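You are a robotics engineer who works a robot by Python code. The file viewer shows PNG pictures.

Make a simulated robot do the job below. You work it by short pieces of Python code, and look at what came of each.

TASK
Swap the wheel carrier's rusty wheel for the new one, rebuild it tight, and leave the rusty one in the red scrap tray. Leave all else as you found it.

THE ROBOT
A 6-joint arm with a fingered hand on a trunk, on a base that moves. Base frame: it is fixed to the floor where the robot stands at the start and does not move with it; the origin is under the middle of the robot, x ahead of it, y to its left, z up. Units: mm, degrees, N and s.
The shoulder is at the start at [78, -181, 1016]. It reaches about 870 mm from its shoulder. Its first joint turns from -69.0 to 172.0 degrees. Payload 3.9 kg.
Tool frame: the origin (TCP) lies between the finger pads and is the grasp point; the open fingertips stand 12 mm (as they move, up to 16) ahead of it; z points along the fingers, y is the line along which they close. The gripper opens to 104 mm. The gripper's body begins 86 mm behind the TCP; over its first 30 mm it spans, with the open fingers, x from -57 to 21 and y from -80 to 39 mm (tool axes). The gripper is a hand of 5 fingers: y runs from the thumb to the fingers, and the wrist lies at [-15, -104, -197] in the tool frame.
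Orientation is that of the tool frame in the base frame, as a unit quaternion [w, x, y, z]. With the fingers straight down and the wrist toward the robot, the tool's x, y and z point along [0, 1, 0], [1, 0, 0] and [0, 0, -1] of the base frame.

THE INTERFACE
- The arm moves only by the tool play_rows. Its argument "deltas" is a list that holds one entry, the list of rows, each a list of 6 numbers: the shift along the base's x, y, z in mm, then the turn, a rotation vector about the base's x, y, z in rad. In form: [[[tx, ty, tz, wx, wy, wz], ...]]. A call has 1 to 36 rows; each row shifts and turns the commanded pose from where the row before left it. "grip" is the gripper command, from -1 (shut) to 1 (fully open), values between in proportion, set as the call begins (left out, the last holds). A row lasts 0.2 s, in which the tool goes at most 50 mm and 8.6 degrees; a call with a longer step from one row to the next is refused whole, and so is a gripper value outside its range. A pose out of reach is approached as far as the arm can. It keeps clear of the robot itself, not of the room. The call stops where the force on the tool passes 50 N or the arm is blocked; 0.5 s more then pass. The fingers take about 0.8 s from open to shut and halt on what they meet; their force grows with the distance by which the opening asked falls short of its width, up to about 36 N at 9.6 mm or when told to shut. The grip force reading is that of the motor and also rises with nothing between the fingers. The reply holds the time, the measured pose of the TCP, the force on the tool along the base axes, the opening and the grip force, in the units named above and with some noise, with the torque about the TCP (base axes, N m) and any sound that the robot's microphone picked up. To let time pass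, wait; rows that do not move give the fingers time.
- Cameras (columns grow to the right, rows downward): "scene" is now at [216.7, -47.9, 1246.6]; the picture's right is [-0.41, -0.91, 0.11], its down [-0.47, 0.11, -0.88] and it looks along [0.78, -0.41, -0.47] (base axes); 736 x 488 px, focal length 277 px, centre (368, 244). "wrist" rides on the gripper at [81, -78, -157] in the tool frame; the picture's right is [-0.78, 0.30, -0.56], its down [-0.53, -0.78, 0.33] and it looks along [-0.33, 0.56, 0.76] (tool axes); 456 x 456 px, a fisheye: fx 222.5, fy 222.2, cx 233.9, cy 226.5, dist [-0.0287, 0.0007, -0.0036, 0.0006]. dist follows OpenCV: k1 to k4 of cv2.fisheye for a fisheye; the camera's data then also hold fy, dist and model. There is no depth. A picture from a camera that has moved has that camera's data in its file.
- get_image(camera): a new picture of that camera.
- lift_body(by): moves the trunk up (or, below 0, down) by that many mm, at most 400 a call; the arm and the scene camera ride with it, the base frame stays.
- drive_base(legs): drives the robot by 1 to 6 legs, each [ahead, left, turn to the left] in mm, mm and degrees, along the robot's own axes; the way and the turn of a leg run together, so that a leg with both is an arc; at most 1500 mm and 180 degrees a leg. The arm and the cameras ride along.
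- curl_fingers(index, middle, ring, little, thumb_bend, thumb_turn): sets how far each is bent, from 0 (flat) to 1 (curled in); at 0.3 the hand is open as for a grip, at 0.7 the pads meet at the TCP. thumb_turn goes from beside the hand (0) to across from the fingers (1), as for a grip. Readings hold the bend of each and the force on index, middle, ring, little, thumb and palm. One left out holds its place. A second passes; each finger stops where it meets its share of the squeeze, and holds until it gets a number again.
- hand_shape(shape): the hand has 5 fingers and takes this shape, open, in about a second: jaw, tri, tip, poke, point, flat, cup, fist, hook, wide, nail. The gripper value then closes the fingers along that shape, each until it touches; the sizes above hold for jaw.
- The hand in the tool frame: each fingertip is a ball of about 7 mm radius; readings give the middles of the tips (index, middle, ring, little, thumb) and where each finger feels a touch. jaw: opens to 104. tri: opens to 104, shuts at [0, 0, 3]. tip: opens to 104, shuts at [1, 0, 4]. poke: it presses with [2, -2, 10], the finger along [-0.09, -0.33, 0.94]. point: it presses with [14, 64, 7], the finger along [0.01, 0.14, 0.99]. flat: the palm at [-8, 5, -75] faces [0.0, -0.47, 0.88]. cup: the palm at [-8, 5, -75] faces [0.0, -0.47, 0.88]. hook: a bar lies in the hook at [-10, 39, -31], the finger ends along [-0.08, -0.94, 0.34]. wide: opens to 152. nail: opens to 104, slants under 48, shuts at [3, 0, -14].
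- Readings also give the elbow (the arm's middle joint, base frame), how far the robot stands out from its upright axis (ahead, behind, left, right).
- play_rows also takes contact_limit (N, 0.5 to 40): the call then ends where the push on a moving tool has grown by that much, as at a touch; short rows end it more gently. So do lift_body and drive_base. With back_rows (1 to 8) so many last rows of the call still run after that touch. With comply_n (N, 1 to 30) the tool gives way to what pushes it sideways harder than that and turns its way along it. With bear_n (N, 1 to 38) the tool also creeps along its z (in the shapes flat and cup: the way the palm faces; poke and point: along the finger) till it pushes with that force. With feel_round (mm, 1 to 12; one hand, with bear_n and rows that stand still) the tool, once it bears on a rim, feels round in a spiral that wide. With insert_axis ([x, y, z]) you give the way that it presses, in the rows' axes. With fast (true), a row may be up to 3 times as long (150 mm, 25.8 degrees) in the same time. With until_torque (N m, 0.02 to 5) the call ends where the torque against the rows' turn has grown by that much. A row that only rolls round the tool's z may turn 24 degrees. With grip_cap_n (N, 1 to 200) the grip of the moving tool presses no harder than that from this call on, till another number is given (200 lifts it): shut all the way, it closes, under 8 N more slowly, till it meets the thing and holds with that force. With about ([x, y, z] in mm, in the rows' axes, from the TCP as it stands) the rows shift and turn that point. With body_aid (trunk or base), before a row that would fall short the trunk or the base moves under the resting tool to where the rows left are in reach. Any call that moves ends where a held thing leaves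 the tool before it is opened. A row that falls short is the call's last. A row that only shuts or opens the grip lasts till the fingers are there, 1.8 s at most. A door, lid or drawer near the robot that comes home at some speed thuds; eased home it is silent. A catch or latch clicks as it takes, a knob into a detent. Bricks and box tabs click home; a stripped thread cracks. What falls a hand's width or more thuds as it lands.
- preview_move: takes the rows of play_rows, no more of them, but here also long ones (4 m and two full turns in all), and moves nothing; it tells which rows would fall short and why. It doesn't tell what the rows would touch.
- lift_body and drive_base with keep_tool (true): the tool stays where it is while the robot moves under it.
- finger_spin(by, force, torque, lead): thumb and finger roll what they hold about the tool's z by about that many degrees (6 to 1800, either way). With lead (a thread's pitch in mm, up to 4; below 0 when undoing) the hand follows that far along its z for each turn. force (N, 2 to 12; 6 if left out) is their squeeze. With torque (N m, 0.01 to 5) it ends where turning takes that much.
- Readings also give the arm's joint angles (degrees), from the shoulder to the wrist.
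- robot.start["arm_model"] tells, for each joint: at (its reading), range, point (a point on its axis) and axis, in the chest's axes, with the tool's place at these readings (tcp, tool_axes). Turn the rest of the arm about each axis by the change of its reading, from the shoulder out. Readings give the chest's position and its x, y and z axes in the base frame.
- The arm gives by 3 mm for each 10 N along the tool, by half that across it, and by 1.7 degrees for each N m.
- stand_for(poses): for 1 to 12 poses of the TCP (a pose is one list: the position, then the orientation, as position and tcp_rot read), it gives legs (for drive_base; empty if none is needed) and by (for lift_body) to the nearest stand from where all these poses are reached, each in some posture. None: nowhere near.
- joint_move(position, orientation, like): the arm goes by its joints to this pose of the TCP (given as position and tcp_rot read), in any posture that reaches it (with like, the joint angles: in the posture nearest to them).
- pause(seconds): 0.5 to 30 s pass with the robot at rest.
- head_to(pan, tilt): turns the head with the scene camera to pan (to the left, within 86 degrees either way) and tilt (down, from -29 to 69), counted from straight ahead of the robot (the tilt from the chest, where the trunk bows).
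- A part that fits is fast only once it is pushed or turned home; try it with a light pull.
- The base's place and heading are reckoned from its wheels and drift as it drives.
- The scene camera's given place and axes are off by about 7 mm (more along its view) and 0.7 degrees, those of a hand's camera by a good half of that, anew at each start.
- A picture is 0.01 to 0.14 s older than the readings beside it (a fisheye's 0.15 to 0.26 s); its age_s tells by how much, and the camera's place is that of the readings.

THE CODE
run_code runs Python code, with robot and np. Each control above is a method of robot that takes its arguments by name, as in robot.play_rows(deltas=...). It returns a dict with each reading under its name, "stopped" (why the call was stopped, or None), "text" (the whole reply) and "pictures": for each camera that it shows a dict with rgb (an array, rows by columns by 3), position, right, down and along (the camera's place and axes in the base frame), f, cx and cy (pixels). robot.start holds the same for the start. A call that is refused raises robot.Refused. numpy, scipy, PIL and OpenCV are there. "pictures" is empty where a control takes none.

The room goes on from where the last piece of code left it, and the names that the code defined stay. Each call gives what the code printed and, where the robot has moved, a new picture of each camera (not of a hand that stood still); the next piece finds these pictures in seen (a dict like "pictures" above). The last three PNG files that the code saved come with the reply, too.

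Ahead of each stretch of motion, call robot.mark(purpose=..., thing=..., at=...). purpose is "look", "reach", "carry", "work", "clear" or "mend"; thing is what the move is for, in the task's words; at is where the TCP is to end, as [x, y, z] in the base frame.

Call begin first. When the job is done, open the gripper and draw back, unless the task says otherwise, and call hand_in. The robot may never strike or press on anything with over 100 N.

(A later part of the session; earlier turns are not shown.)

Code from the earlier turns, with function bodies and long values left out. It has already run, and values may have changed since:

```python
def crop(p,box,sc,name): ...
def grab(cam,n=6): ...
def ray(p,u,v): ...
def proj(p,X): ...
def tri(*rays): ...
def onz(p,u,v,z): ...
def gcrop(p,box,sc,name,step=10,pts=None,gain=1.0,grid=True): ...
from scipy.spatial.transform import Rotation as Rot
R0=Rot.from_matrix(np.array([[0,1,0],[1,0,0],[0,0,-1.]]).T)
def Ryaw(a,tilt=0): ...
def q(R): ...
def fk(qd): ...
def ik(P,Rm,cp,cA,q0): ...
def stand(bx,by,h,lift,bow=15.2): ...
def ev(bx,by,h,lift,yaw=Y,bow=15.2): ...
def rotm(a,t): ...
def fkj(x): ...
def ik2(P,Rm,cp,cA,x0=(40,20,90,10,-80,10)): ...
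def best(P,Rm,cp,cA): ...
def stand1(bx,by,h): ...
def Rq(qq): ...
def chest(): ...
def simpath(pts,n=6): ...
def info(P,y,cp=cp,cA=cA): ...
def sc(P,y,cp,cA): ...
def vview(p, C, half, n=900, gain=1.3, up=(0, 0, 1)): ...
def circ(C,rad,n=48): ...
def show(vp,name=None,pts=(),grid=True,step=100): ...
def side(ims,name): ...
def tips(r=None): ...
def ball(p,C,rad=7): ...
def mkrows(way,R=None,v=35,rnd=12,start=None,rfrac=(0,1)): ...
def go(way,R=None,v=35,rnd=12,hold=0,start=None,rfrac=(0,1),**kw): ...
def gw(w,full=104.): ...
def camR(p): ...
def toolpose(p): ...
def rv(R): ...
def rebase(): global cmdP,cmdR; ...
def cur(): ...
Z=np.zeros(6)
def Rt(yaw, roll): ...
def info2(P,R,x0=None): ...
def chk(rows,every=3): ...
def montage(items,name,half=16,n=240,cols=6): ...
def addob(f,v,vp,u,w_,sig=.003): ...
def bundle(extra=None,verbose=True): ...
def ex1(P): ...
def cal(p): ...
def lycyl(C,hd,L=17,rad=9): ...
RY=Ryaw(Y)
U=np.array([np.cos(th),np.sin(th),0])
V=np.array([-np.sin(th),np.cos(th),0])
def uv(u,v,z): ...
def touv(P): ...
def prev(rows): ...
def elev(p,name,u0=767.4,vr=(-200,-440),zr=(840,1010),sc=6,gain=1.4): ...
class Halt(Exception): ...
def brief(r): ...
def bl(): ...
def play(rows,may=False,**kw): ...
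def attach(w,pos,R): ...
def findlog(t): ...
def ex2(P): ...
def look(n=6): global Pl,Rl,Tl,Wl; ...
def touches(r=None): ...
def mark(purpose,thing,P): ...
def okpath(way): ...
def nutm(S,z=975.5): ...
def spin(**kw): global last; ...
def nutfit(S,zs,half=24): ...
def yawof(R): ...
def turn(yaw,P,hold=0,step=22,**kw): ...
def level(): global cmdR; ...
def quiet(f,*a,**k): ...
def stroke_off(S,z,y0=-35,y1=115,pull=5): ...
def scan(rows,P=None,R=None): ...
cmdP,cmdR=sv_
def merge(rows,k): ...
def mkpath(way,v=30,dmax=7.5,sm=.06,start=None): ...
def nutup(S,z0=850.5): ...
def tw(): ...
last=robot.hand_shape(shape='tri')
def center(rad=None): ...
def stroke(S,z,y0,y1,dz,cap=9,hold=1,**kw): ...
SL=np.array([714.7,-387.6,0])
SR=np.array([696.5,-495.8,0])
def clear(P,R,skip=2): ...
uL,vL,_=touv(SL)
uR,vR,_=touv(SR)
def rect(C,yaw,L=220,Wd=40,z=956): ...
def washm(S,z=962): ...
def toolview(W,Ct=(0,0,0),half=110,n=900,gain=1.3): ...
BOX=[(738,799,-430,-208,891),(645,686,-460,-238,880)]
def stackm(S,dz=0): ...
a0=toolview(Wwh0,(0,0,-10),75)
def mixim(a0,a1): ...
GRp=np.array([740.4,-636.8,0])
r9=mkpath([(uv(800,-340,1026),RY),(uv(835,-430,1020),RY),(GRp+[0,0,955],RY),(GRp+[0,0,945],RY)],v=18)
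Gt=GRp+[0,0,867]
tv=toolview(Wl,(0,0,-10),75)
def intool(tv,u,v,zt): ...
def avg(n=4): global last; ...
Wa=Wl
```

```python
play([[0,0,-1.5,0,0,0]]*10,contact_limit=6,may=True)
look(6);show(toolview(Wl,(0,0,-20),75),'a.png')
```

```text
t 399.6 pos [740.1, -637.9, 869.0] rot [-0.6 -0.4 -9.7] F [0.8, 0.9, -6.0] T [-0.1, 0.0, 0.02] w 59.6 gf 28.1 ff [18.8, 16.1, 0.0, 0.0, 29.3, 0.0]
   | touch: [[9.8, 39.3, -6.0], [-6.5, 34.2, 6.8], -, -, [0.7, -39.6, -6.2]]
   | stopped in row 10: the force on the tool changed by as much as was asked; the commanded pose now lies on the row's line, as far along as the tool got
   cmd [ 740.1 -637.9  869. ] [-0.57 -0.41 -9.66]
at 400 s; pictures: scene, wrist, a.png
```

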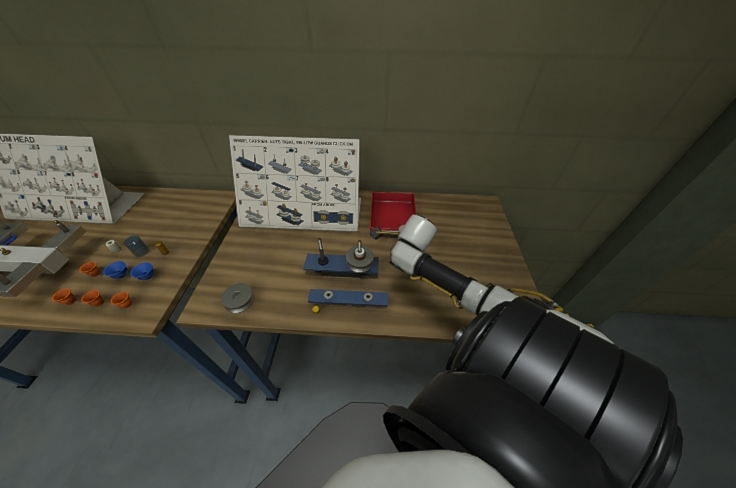

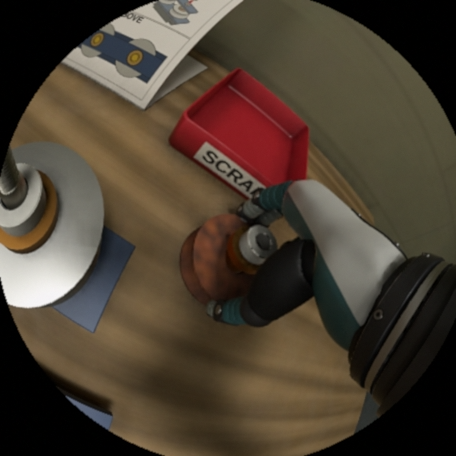

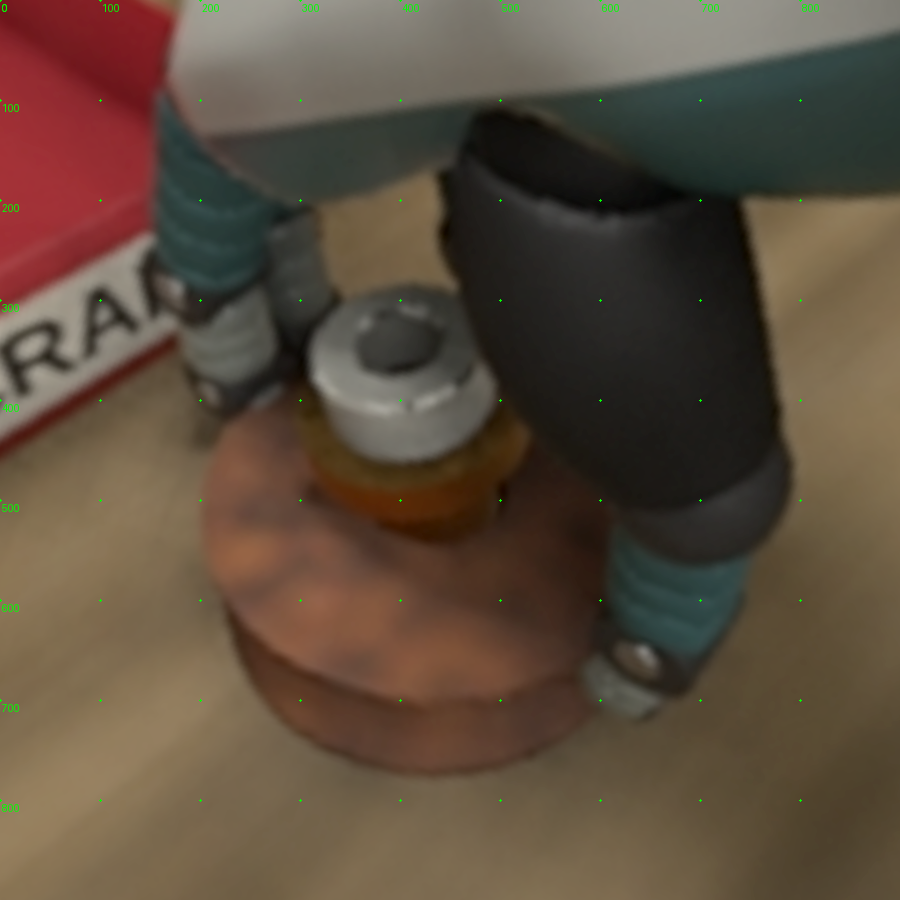

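```python
play([[0,0,-1,0,0,0]]*2+[Z]*2)
rust_put=(cmdP.copy(),cmdR,last['position'])
mark('clear','rusty wheel',cmdP+[0,0,70])
play([Z]*3,grip=1,may=True)
look(8);Wb0=Wl
go(cmdP+[0,0,70],RY,v=25,hold=3)
look(8);Wb1=Wl
Cb=GRp+[0,0,897]
def bushm(C,zt,ax=(0,0,1)):
    # C: xy of flange top centre, zt its height
    ax=np.array(ax,float);ax/=np.linalg.norm(ax);Rr=Rot.align_vectors([ax],[[0,0,1]])[0];C=np.array([C[0],C[1],zt])
    return [C+Rr.apply(circ([0,0,h],rad)) for h,rad in((12,12),(12,6),(0,17.5),(-8,17.5))]
mm=bushm(GRp,904)+[circ(GRp+[0,0,880.5],40)]
side([show(vview(Wb0,Cb,55),None,mm),show(vview(Wb1,Cb,55),None,mm)],'a.png')
```

```text
t 400.6 pos [740.2, -637.7, 868.7] rot [-0.3 -0.3 -9.7] F [-0.4, 2.1, -2.8] T [-0.17, -0.07, 0.0] w 59.6 gf 28.1 ff [19.0, 17.5, 0.0, 0.1, 29.4, 0.1]
   | mean force: [0.41, 0.13, -3.59]
   | touch: [[9.3, 39.2, -5.7], [-6.8, 35.1, 8.1], -, -, [0.9, -38.8, -6.2]]
   cmd [ 740.1 -637.9  867. ] [-0.57 -0.41 -9.66]
t 407.4 pos [741.2, -638.2, 869.8] rot [-0.2 -0.2 -9.7] F [-0.4, -0.1, 0.6] T [0.0, -0.03, 0.02] w 99.0 gf 0.2 ff [0.0, 0.0, 0.0, 0.0, 0.0, 0.1]
   | mean force: [0.0, 0.04, -0.61]
   cmd [ 740.1 -637.9  867. ] [-0.57 -0.41 -9.66]
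t 409.3 pos [740.4, -638.1, 937.7] rot [ 0.3  0.3 -9.7] F [-0.2, 0.1, 0.0] T [0.0, -0.01, -0.03] w 99.0 gf 0.1 ff [0.1, 0.0, 0.1, 0.0, 0.0, 0.0]
   | mean force: [-0.12, 0.15, -0.09]
   cmd [ 740.1 -637.9  937. ] [-0.  -0.  -9.5]
at 409 s; pictures: scene, wrist, a.png
```

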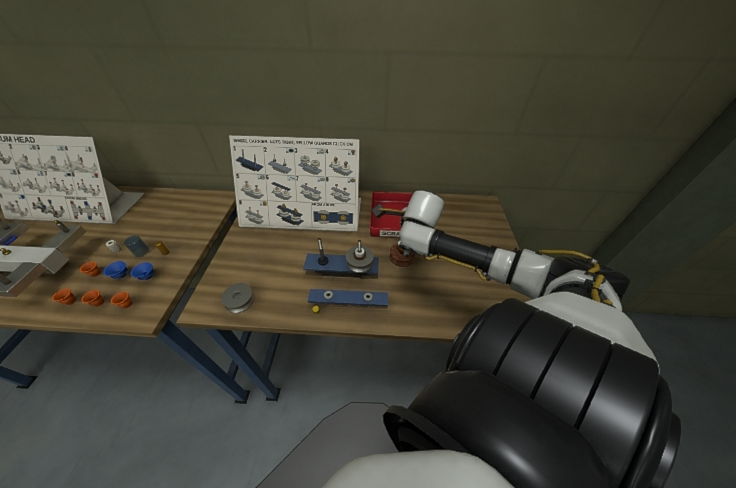

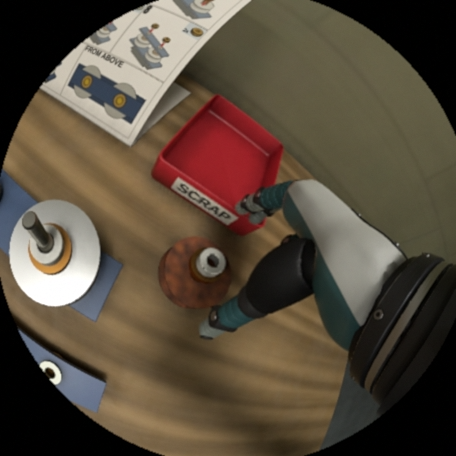

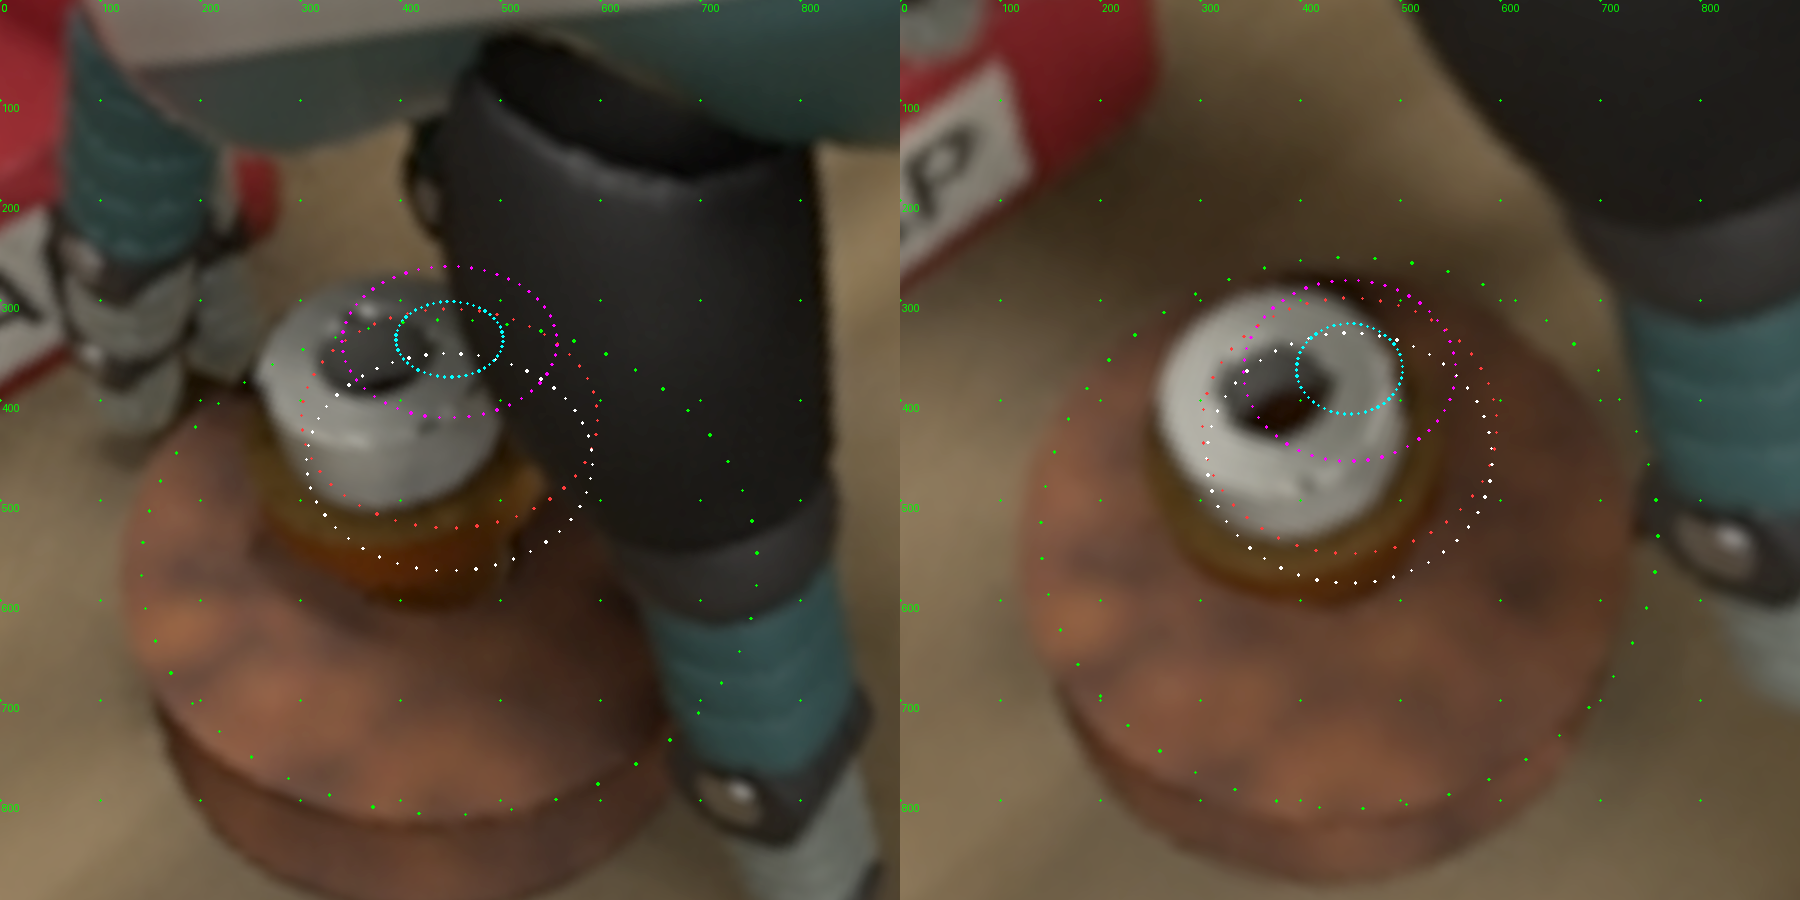

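```python
NW=np.array([628.5,-146.3,0]);YN=70
mark('reach','new wheel',NW+[0,0,871])
rA=mkpath([(uv(835,-440,1005),RY),(uv(815,-350,1016),Ryaw(0)),(uv(750,-190,1010),Ryaw(45)),(uv(665,-65,960),Ryaw(YN)),(NW+[0,0,915],Ryaw(YN))],v=42);chk(rA,0)
CYL=[(uR,vR,40,929),(uL,vL,5,992),(uR,vR,5,992),(uR,vR,17,949),(uL,vL,15,899)];print(scan(rA))
play(rA+[Z]*2);print(last['fingertips'])
look(8)
def wheelm(S,z0): return [circ(S+[0,0,z0+30],39.5),circ(S+[0,0,z0+30],12),circ(S+[0,0,z0],39.5)]
show(vview(Wl,NW+[0,0,875],70),'a.png',wheelm(NW,850.5)+bl())
```

```text
rows 18 margin 13 sv 56 end [ 33. -10.  71.  10. -72. -29.]
[76. 33.]
t 414.0 pos [630.4, -147.2, 914.6] rot [ 0.1  0.6 70. ] F [0.4, -0.5, 0.3] T [-0.02, -0.02, 0.01] w 99.0 gf 0.1 ff [0.0, 0.0, 0.1, 0.0, 0.0, 0.1]
   | mean force: [-0.26, 0.05, -0.16]
   cmd [ 628.5 -146.3  915. ] [ 0.  0. 70.]
[[9.9, 59.3, 3.2], [-9.2, 58.9, 4.2], [-25.0, -6.9, -56.5], [-35.1, -8.1, -61.6], [-0.2, -59.6, 1.6]]
at 414 s; pictures: scene, wrist, a.png
```

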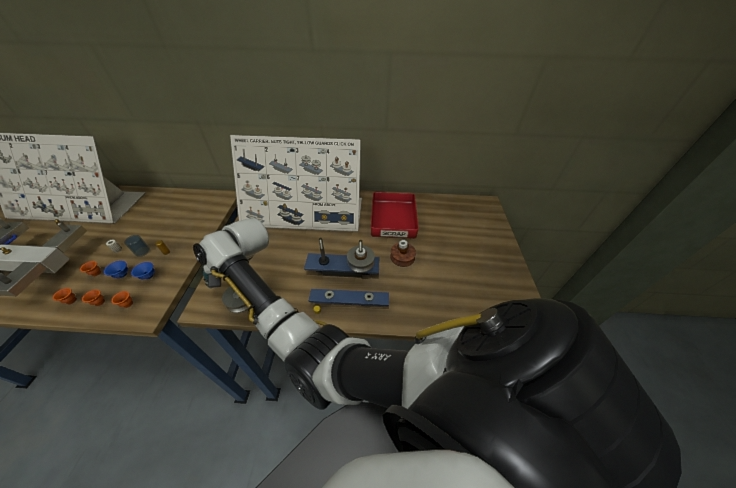

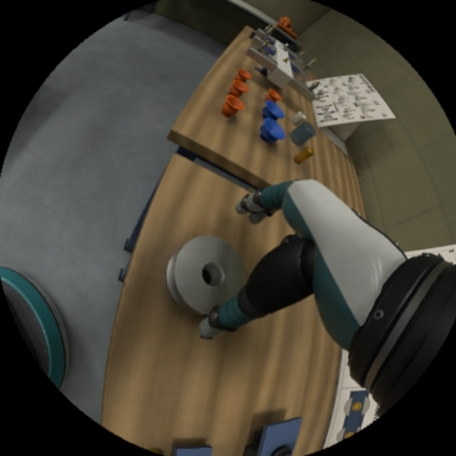

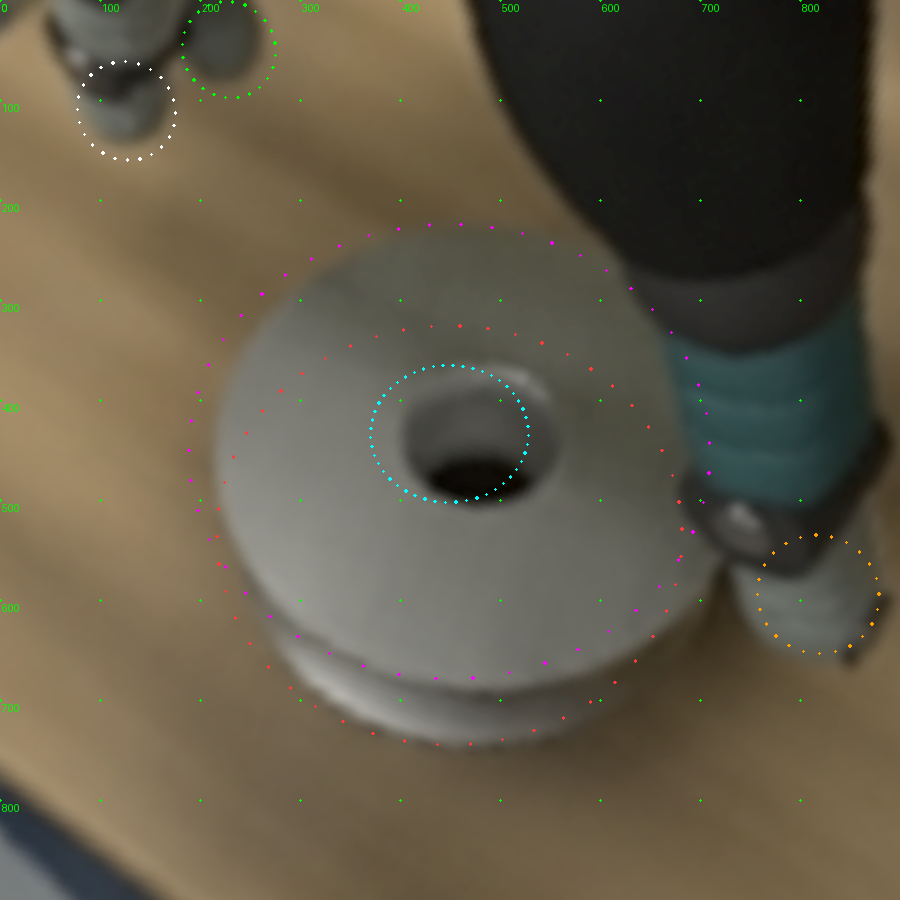

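```python
vv_=vview(Wl,NW+[0,0,875],70);X=onz(vv_,479,437,880.5);print(X)
off=(cmdP-Pl)*[.5,.5,0]
NW=X*[1,1,0]+off
go([NW+[0,0,900],NW+[0,0,870]],Ryaw(YN),v=12,hold=1,contact_limit=4)
play([Z]*4,grip=-1,grip_cap_n=28);print(last['fingertips'],tw())
look(8);Wn0=Wl
tv=toolview(Wl,(0,0,-10),75)
def tcirc(c,rad): return R0.apply(np.array(c,float))+circ([0,0,0],rad)
show(tv,'a.png',[tcirc((0,0,-10.5),39.5),tcirc((0,0,-10.5),12),tcirc((0,0,19.5),39.5)])
```

```text
[ 629.62333535 -150.72617855  880.5       ]
t 416.3 pos [631.2, -148.4, 867.9] rot [ 0.1  0.8 70. ] F [-0.8, -0.7, -0.1] T [0.01, -0.05, -0.01] w 99.0 gf 0.1 ff [0.0, 0.1, 0.1, 0.0, 0.0, 0.0]
   cmd [ 628.7 -150.3  870. ] [ 0.  0. 70.]
t 419.3 pos [630.8, -148.5, 868.0] rot [ 0.2  0.2 70.2] F [0.0, 1.1, -0.2] T [0.18, -0.15, -0.07] w 72.0 gf 27.9 ff [15.6, 14.1, 0.0, 0.1, 28.0, 0.1]
   | mean force: [-0.07, 0.36, -0.07]
   | touch: [[8.0, 36.2, -4.7], [-6.5, 33.7, 8.1], -, -, [-0.2, -40.9, -8.0]]
   cmd [ 628.7 -150.3  870. ] [ 0.  0. 70.]
[[9.5, 35.1, 3.8], [-9.2, 35.1, 3.7], [-25.5, -5.8, -64.7], [-35.7, -7.5, -69.2], [0.0, -44.5, 4.3]] [array([645.3,  -5.3, 872.7]), array([659.1, -10.4, 859.9]), None, None, array([639.6, -82.6, 876. ])]
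at 419 s; pictures: scene, wrist, a.png
```

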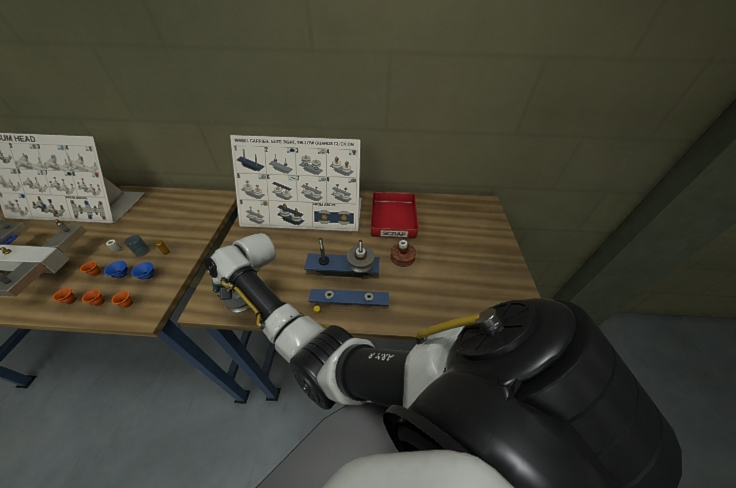

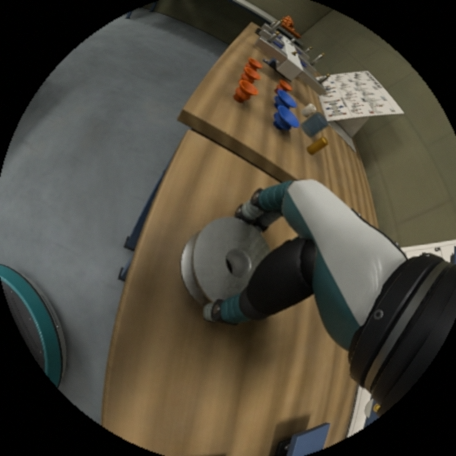

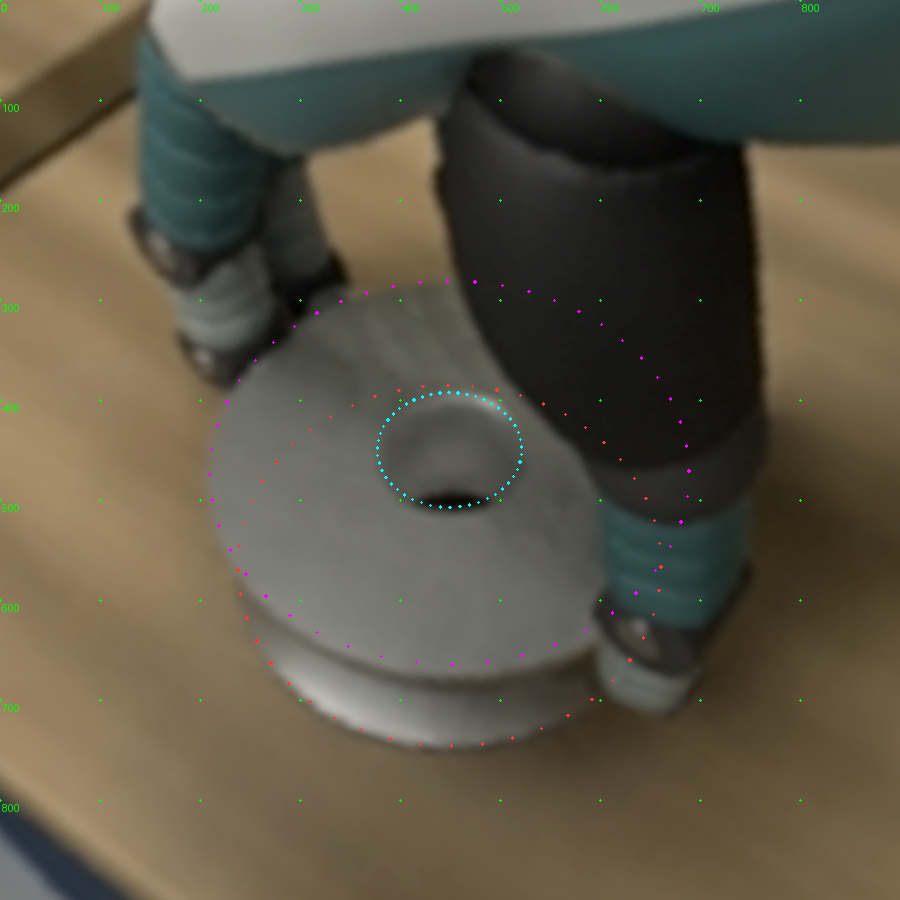

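```python
mark('carry','new wheel',SL+[0,0,918])
play([[0,0,3,0,0,0]]*5+[Z]*3);print(last['fingertips'])
look(8);tv=toolview(Wl,(0,0,-10),75)
side([show(tv,None,[tcirc((0,0,-10.5),39.5),tcirc((0,0,-10.5),12),tcirc((0,0,19.5),39.5)]),mixim(toolview(Wn0,(0,0,-10),75),tv)],'a.png')
```

```text
t 421.0 pos [630.6, -152.1, 884.7] rot [ 0.2  0.7 70.3] F [-1.7, -0.2, -9.2] T [0.03, -0.02, 0.02] w 71.0 gf 27.9 ff [16.0, 13.8, 0.0, 0.0, 27.6, 0.0]
   | mean force: [-0.03, -0.07, -8.04]
   | touch: [[7.9, 35.8, -6.1], [-7.3, 32.8, 7.0], -, -, [0.3, -41.3, -7.7]]
   cmd [ 628.7 -150.3  885. ] [ 0.  0. 70.]
[[9.5, 35.1, 3.8], [-9.2, 35.1, 3.7], [-24.2, -4.9, -64.9], [-37.8, -4.5, -70.7], [0.0, -44.5, 4.3]]
at 421 s; pictures: scene, wrist, a.png
```

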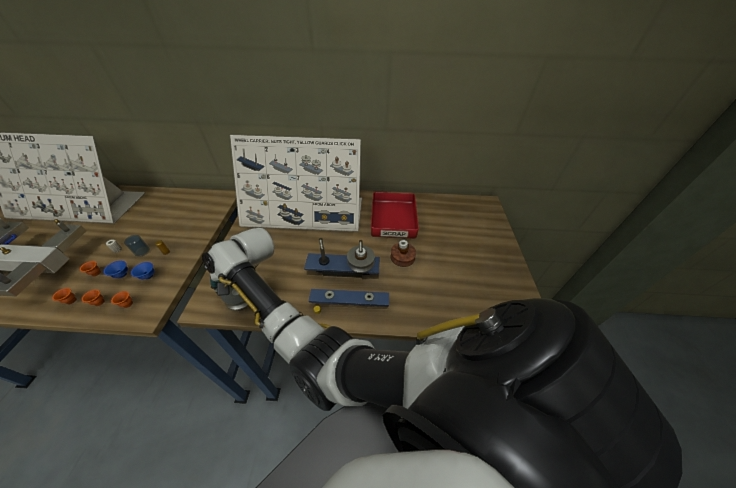

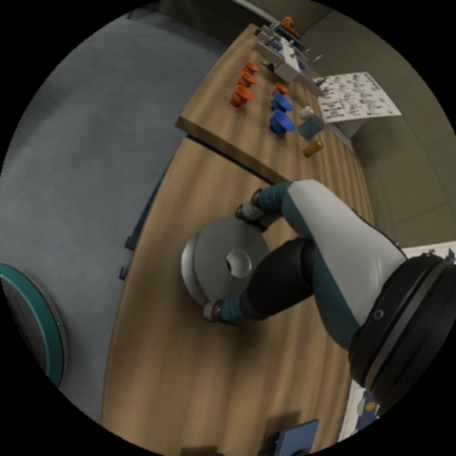

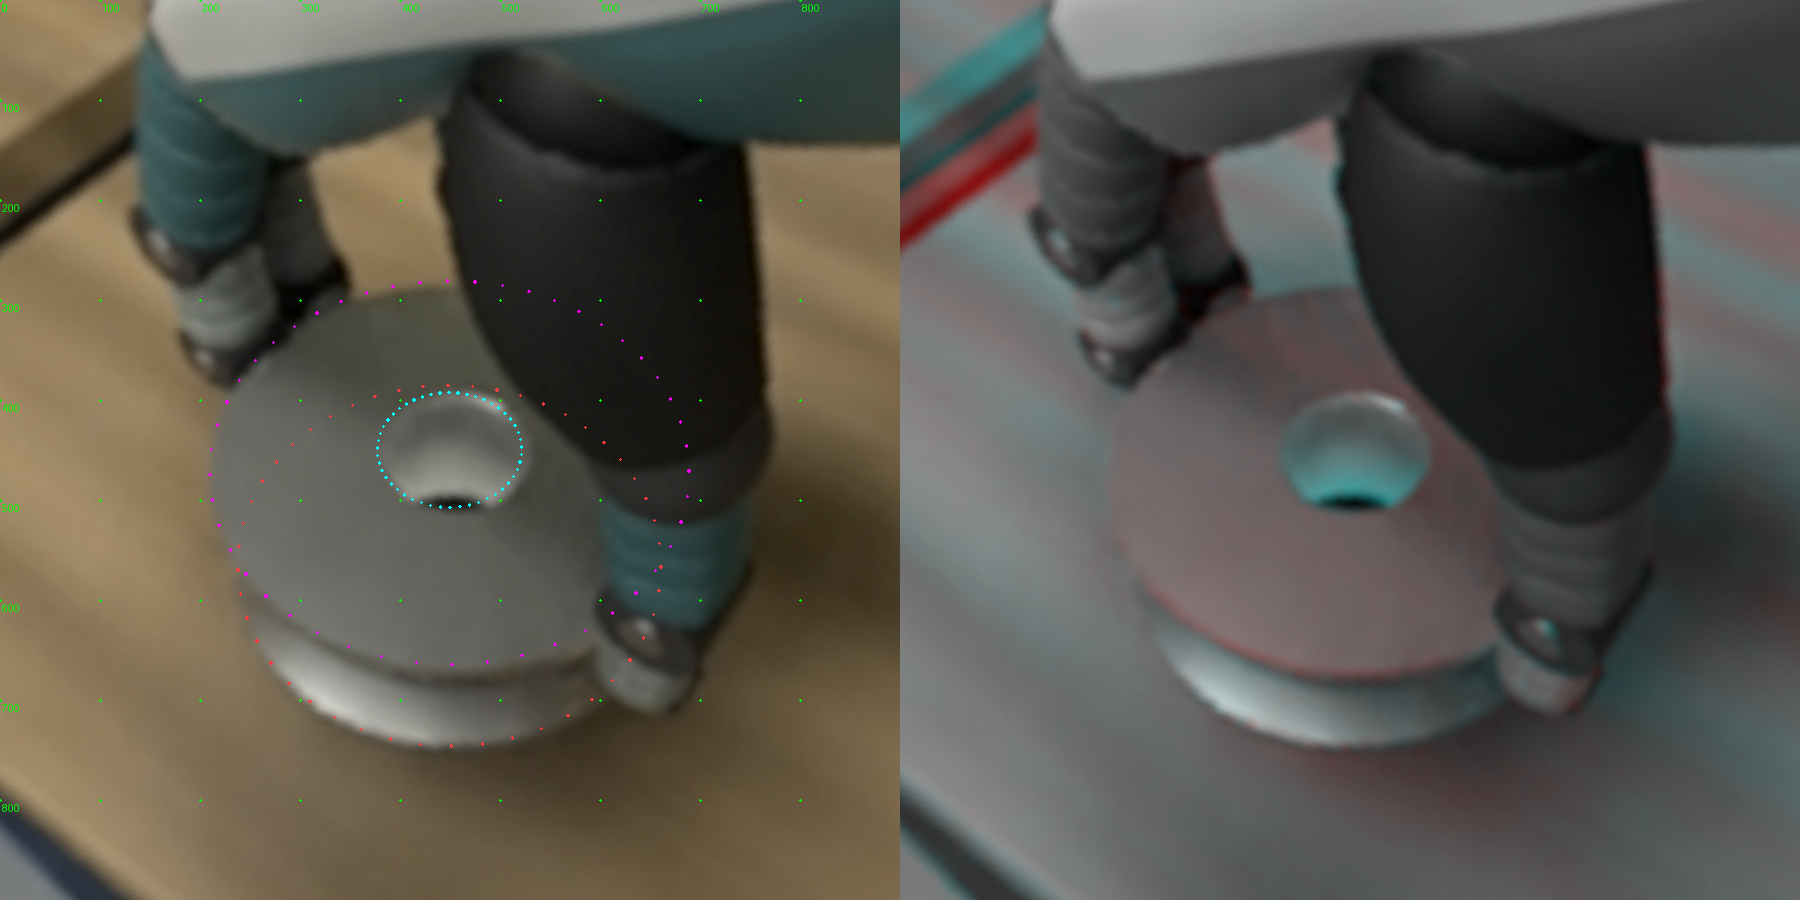

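```python
import inspect
print(cmdP, yawof(cmdR))
print(last['text'] if isinstance(last,dict) and 'text' in last else last)
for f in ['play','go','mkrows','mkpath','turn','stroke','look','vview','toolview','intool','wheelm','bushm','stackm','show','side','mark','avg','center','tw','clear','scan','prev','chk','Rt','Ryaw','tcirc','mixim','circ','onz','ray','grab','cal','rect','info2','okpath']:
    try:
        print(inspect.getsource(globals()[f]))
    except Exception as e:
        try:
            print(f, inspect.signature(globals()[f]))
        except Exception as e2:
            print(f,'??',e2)
print(BOX,CYL)
```

```text
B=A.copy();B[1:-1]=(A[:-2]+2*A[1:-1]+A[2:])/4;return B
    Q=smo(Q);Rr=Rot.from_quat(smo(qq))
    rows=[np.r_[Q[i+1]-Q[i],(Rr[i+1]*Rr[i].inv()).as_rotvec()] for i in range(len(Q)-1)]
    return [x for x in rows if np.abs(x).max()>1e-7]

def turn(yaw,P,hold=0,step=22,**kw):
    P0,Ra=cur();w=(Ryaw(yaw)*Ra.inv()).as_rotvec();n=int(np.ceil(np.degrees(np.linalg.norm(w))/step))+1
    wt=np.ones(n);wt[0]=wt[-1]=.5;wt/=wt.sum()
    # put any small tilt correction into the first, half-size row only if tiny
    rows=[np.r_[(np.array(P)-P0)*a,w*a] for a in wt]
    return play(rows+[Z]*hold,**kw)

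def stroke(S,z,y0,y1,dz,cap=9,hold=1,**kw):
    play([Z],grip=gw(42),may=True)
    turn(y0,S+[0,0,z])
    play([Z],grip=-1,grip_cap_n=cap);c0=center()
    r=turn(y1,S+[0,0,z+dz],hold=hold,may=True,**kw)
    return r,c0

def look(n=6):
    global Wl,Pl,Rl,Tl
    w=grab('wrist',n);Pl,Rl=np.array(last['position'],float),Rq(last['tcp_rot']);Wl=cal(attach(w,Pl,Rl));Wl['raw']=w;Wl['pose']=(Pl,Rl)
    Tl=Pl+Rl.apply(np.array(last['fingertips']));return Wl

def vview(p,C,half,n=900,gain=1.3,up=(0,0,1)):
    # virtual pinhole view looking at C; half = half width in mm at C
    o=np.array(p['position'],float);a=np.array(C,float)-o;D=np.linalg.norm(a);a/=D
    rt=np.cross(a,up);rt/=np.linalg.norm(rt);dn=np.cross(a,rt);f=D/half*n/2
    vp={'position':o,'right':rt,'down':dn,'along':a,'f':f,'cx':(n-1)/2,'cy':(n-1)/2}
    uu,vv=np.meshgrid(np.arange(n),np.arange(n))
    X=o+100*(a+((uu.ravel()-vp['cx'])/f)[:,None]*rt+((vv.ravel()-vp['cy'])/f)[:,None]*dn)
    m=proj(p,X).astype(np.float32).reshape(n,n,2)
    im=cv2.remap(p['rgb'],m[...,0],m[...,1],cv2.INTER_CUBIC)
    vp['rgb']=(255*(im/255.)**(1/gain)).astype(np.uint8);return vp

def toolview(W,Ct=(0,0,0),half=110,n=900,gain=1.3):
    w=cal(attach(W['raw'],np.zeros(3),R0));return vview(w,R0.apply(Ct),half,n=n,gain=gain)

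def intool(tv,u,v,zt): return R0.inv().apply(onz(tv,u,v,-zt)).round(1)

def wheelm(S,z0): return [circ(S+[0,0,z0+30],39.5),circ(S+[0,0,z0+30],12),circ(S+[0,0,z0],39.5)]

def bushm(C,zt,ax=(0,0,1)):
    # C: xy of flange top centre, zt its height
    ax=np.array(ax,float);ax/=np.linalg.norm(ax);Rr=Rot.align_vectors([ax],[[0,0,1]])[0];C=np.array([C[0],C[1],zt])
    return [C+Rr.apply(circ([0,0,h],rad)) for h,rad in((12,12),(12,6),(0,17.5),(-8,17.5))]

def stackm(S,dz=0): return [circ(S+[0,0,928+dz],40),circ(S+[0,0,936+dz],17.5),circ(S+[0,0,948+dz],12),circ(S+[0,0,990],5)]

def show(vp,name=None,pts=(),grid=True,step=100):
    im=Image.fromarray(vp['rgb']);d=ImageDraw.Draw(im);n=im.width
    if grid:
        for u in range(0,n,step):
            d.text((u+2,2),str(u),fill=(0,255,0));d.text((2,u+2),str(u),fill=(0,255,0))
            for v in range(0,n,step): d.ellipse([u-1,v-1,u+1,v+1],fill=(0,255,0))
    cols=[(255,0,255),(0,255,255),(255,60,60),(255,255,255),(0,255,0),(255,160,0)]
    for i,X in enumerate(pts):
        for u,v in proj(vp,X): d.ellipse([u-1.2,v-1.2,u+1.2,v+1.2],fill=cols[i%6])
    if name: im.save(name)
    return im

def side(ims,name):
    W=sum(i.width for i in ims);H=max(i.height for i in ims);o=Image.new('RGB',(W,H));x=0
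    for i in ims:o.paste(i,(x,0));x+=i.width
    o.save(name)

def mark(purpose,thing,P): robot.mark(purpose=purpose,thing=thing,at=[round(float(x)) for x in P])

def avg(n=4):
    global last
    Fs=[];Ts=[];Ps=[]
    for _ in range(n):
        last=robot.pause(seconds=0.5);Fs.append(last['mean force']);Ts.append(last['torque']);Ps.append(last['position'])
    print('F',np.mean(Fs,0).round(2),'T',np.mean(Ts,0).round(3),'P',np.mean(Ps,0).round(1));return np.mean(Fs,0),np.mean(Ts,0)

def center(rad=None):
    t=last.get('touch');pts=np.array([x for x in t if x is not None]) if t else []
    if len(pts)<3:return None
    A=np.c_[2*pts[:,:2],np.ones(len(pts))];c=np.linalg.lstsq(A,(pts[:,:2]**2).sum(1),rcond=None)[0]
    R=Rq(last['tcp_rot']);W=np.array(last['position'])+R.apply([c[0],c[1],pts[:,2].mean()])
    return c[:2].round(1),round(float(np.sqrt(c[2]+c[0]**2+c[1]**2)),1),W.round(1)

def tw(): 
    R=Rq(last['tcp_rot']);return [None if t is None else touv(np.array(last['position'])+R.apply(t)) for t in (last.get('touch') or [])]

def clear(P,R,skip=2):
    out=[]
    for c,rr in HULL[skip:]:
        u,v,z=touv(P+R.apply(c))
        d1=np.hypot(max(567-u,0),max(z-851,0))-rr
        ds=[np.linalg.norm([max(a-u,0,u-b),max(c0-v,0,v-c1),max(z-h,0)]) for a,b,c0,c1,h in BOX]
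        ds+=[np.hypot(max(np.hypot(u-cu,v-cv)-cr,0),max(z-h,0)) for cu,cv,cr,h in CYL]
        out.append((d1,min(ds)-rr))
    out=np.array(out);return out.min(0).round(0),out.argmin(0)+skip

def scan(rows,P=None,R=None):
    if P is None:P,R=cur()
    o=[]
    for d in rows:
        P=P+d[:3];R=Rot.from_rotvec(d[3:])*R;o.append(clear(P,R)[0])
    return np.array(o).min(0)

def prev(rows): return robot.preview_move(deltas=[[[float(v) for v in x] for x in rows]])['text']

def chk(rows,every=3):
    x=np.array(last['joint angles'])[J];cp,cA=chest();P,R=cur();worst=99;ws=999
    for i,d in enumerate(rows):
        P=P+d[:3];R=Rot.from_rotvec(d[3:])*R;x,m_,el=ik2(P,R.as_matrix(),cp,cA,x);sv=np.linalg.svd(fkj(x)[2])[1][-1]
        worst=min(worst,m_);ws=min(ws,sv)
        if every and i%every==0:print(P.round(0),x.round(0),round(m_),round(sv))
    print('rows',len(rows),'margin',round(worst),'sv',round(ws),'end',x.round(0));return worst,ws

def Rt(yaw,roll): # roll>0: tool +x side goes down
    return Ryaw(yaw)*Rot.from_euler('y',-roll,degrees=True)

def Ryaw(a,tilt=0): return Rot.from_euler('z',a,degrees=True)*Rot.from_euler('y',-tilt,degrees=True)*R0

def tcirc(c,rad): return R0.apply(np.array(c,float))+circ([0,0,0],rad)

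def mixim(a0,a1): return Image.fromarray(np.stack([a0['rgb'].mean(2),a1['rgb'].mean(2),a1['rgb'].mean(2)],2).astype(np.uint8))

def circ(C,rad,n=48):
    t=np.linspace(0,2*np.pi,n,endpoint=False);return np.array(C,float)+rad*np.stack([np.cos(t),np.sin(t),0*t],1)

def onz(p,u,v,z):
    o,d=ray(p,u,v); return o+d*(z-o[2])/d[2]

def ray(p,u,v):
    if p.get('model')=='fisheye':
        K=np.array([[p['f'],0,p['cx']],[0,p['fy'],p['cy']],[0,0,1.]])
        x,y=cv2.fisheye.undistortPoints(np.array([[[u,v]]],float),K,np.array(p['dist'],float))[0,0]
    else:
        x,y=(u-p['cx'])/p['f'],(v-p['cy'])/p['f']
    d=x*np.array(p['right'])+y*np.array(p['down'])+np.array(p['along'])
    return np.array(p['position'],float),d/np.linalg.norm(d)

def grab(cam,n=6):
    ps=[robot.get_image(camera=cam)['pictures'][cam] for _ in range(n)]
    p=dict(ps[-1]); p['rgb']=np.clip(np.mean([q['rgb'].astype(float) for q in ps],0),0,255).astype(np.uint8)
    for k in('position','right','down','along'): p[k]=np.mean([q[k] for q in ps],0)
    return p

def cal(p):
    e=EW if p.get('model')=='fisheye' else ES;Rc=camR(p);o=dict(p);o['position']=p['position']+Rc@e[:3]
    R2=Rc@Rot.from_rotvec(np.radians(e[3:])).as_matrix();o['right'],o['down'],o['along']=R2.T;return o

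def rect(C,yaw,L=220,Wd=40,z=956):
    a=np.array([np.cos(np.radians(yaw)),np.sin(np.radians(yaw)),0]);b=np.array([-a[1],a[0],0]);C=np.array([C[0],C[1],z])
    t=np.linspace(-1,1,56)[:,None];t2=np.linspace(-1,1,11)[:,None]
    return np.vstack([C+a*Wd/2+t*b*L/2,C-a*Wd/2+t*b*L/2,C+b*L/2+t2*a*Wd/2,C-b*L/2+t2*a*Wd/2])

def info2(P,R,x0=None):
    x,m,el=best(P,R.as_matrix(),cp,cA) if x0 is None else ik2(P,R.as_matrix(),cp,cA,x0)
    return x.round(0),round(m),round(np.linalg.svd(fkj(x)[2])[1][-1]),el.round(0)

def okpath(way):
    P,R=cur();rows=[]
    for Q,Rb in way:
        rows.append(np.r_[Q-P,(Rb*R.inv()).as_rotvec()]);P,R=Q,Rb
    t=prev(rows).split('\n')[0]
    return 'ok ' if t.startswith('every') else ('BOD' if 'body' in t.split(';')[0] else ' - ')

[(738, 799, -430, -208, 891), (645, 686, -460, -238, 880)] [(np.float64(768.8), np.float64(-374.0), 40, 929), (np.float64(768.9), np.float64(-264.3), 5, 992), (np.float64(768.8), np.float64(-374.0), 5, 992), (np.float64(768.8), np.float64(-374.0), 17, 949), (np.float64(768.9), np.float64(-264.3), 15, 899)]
at 421 s; pictures: none, as the robot has not moved
```

```python
print(cmdP, yawof(cmdR))
print(last['text'])
```

```text
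[ 628.67333535 -150.27617855  885.        ] 70.0
time: 421.0
position: [630.6, -152.1, 884.7]
tcp_rot: [-0.005, 0.171, 0.985, -0.003]
contact_force: [-1.7, -0.2, -9.2]
mean force: [-0.03, -0.07, -8.04]
torque: [0.03, -0.02, 0.02]
grip_width: 71.0
grasp_force: 27.9
shape: tri
bend: [0.48, 0.49, 1.0, 1.0, 0.37, 0.99]
finger forces: [16.0, 13.8, 0.0, 0.0, 27.6, 0.0]
fingertips: [[9.5, 35.1, 3.8], [-9.2, 35.1, 3.7], [-24.2, -4.9, -64.9], [-37.8, -4.5, -70.7], [0.0, -44.5, 4.3]]
touch: [[7.9, 35.8, -6.1], [-7.3, 32.8, 7.0], -, -, [0.3, -41.3, -7.7]]
joint angles: [32.1, -8.5, 0.0, 68.9, 11.0, -69.3, -30.7]
elbow: [340.9, -413.9, 1074.9]
joints allow a turn about the tool's z of: [10.0, -50.0]
trunk travel left (down, up): [-438.0, 19.0]
robot x, y, heading: [94.1, -440.9, 38.0]
stands out: [666.0, 293.0, 284.0, 285.0]
chest position: [74.5, -457.1, 1334.6]
chest axes: [[0.7876, 0.6162, -0.0039], [-0.6162, 0.7876, 0.0018], [0.0042, 0.001, 1.0]]
head pan, tilt: [-44.0, 47.0]
at 421 s; pictures: none, as the robot has not moved
```

```python
print(SL,SR)
for yaw in (-9.5,10,25,40,55,70):
    way=[(cmdP+[0,0,60],Ryaw(70)),(np.array([660,-240,1010.]),Ryaw((70+yaw)/2)),(SL+[0,0,1024],Ryaw(yaw))]
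    rows=mkpath(way,v=32)
    print(yaw,len(rows),prev(rows).split('\n')[0][:100],scan(rows),end=' ');chk(rows+[np.r_[0,0,-10.5,0,0,0]]*10,0)
W=look(6);tv=toolview(W,(0,0,0),70)
show(tv,'a.png',[tcirc((0,0,-10.5),39.5),tcirc((0,0,-10.5),12),tcirc((0,0,19.5),39.5)])
s=cal(grab('scene',6));show(vview(s,[690,-400,930],260),'b.png')
```

```text
[ 714.7 -387.6    0. ] [ 696.5 -495.8    0. ]
-9.5 15 every row is in reach [54. 53.] rows 25 margin 14 sv 119 end [ 19.   6.  87. -21. -80.  46.]
10 13 every row is in reach [54. 53.] rows 23 margin 14 sv 118 end [ 16.  11.  92.  -6. -75.  28.]
25 13 every row is in reach [54. 53.] rows 23 margin 14 sv 109 end [ 15.  16.  95.   7. -73.  14.]
40 13 every row is in reach [54. 52.] rows 23 margin 14 sv 104 end [ 15.  21.  95.  21. -72.  -0.]
55 13 every row is in reach [54. 49.] rows 23 margin 14 sv 102 end [ 16.  25.  93.  35. -73. -16.]
70 13 every row is in reach [54. 46.] rows 23 margin 14 sv 102 end [ 20.  27.  88.  47. -76. -32.]
at 421 s; pictures: scene, wrist, a.png, b.png
```

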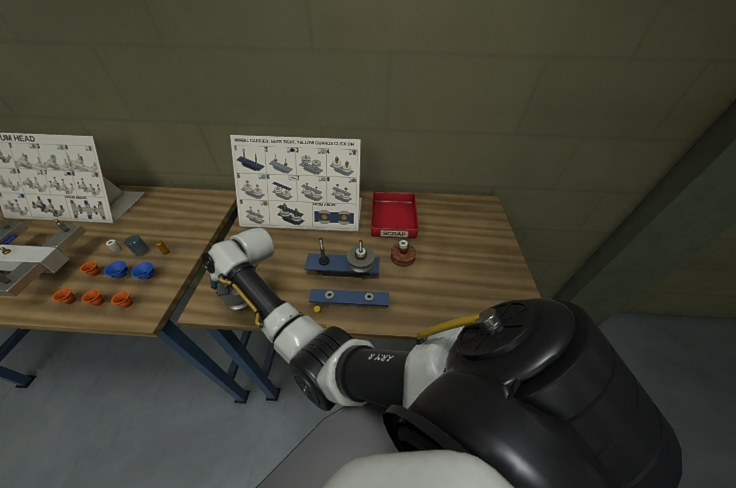

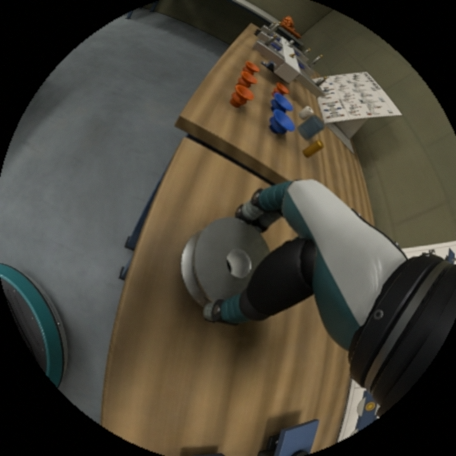

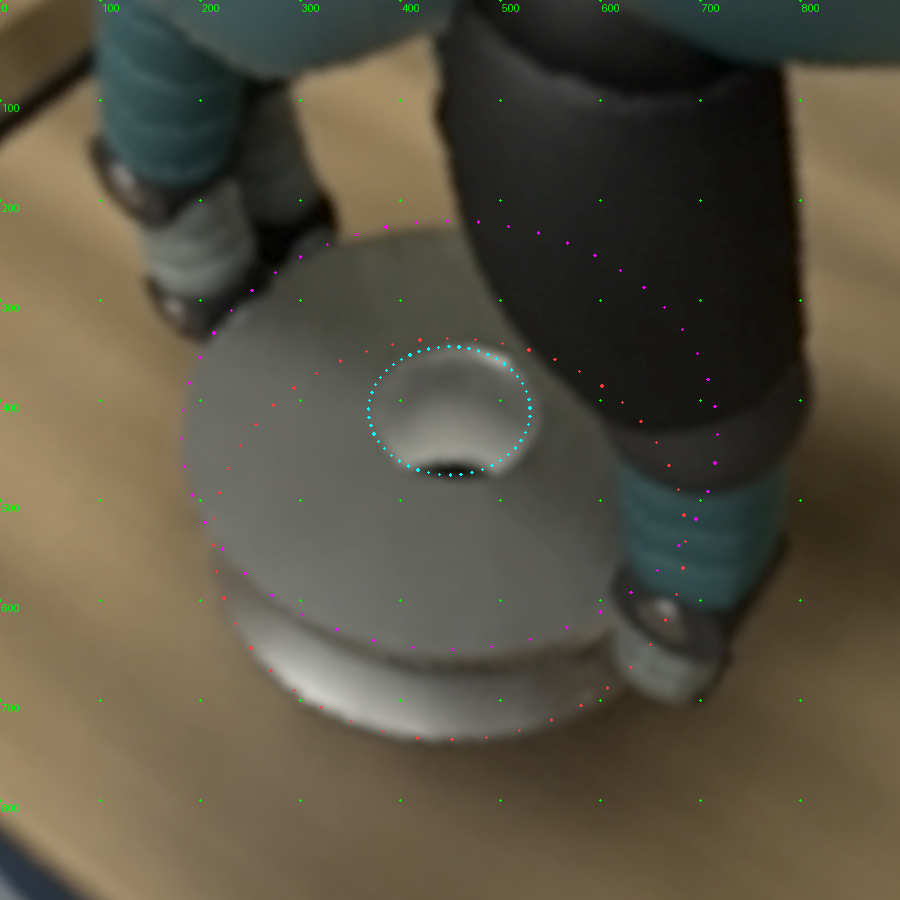

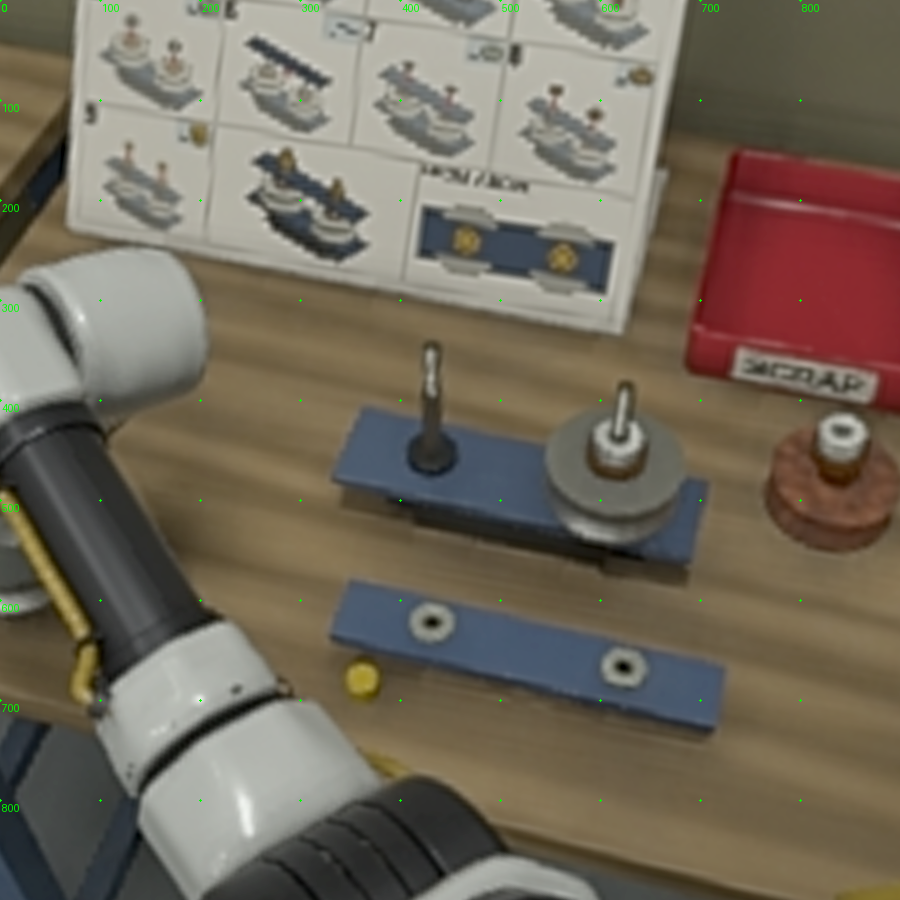

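```python
mark('carry','new wheel',SL+[0,0,918])
way=[(cmdP+[4,-8,60],Ryaw(68)),(np.array([662,-250,1012.]),Ryaw(32)),(SL+[-8,25,1030],Ryaw(-4)),(SL+[0,0,1020],Ryaw(-9.5))]
rows=mkpath(way,v=30)
P=cmdP.copy()
for d in rows:
    P=P+d[:3]
r=play(rows+[Z]*3)
W=look(6)
vp=vview(W,SL+[0,0,1000],75)
show(vp,'a.png',[circ(SL+[0,0,991],4.5),circ(SL+[0,0,898.5],15),circ(Pl+[0,0,10.5],12),circ(Pl+[0,0,10.5],39.5)])
s=cal(grab('scene',6));show(vview(s,SL+[0,0,970],100),'b.png',[circ(SL+[0,0,991],4.5),circ(SL+[0,0,898.5],15),circ(Pl+[0,0,-19.5],39.5)])
```

```text
t 425.3 pos [714.8, -387.2, 1019.8] rot [ 0.5  0.5 -9.3] F [0.2, 0.4, -7.7] T [0.03, -0.05, 0.02] w 69.8 gf 28.3 ff [15.0, 17.1, 0.0, 0.1, 26.4, 0.1]
   | mean force: [0.45, -0.2, -8.31]
   | touch: [[8.0, 34.1, -3.4], [-8.6, 32.6, 3.9], -, -, [-0.1, -40.9, -5.9]]
   cmd [ 714.7 -387.6 1020. ] [ 0.  -0.  -9.5]
at 425 s; pictures: scene, wrist, a.png, b.png
```

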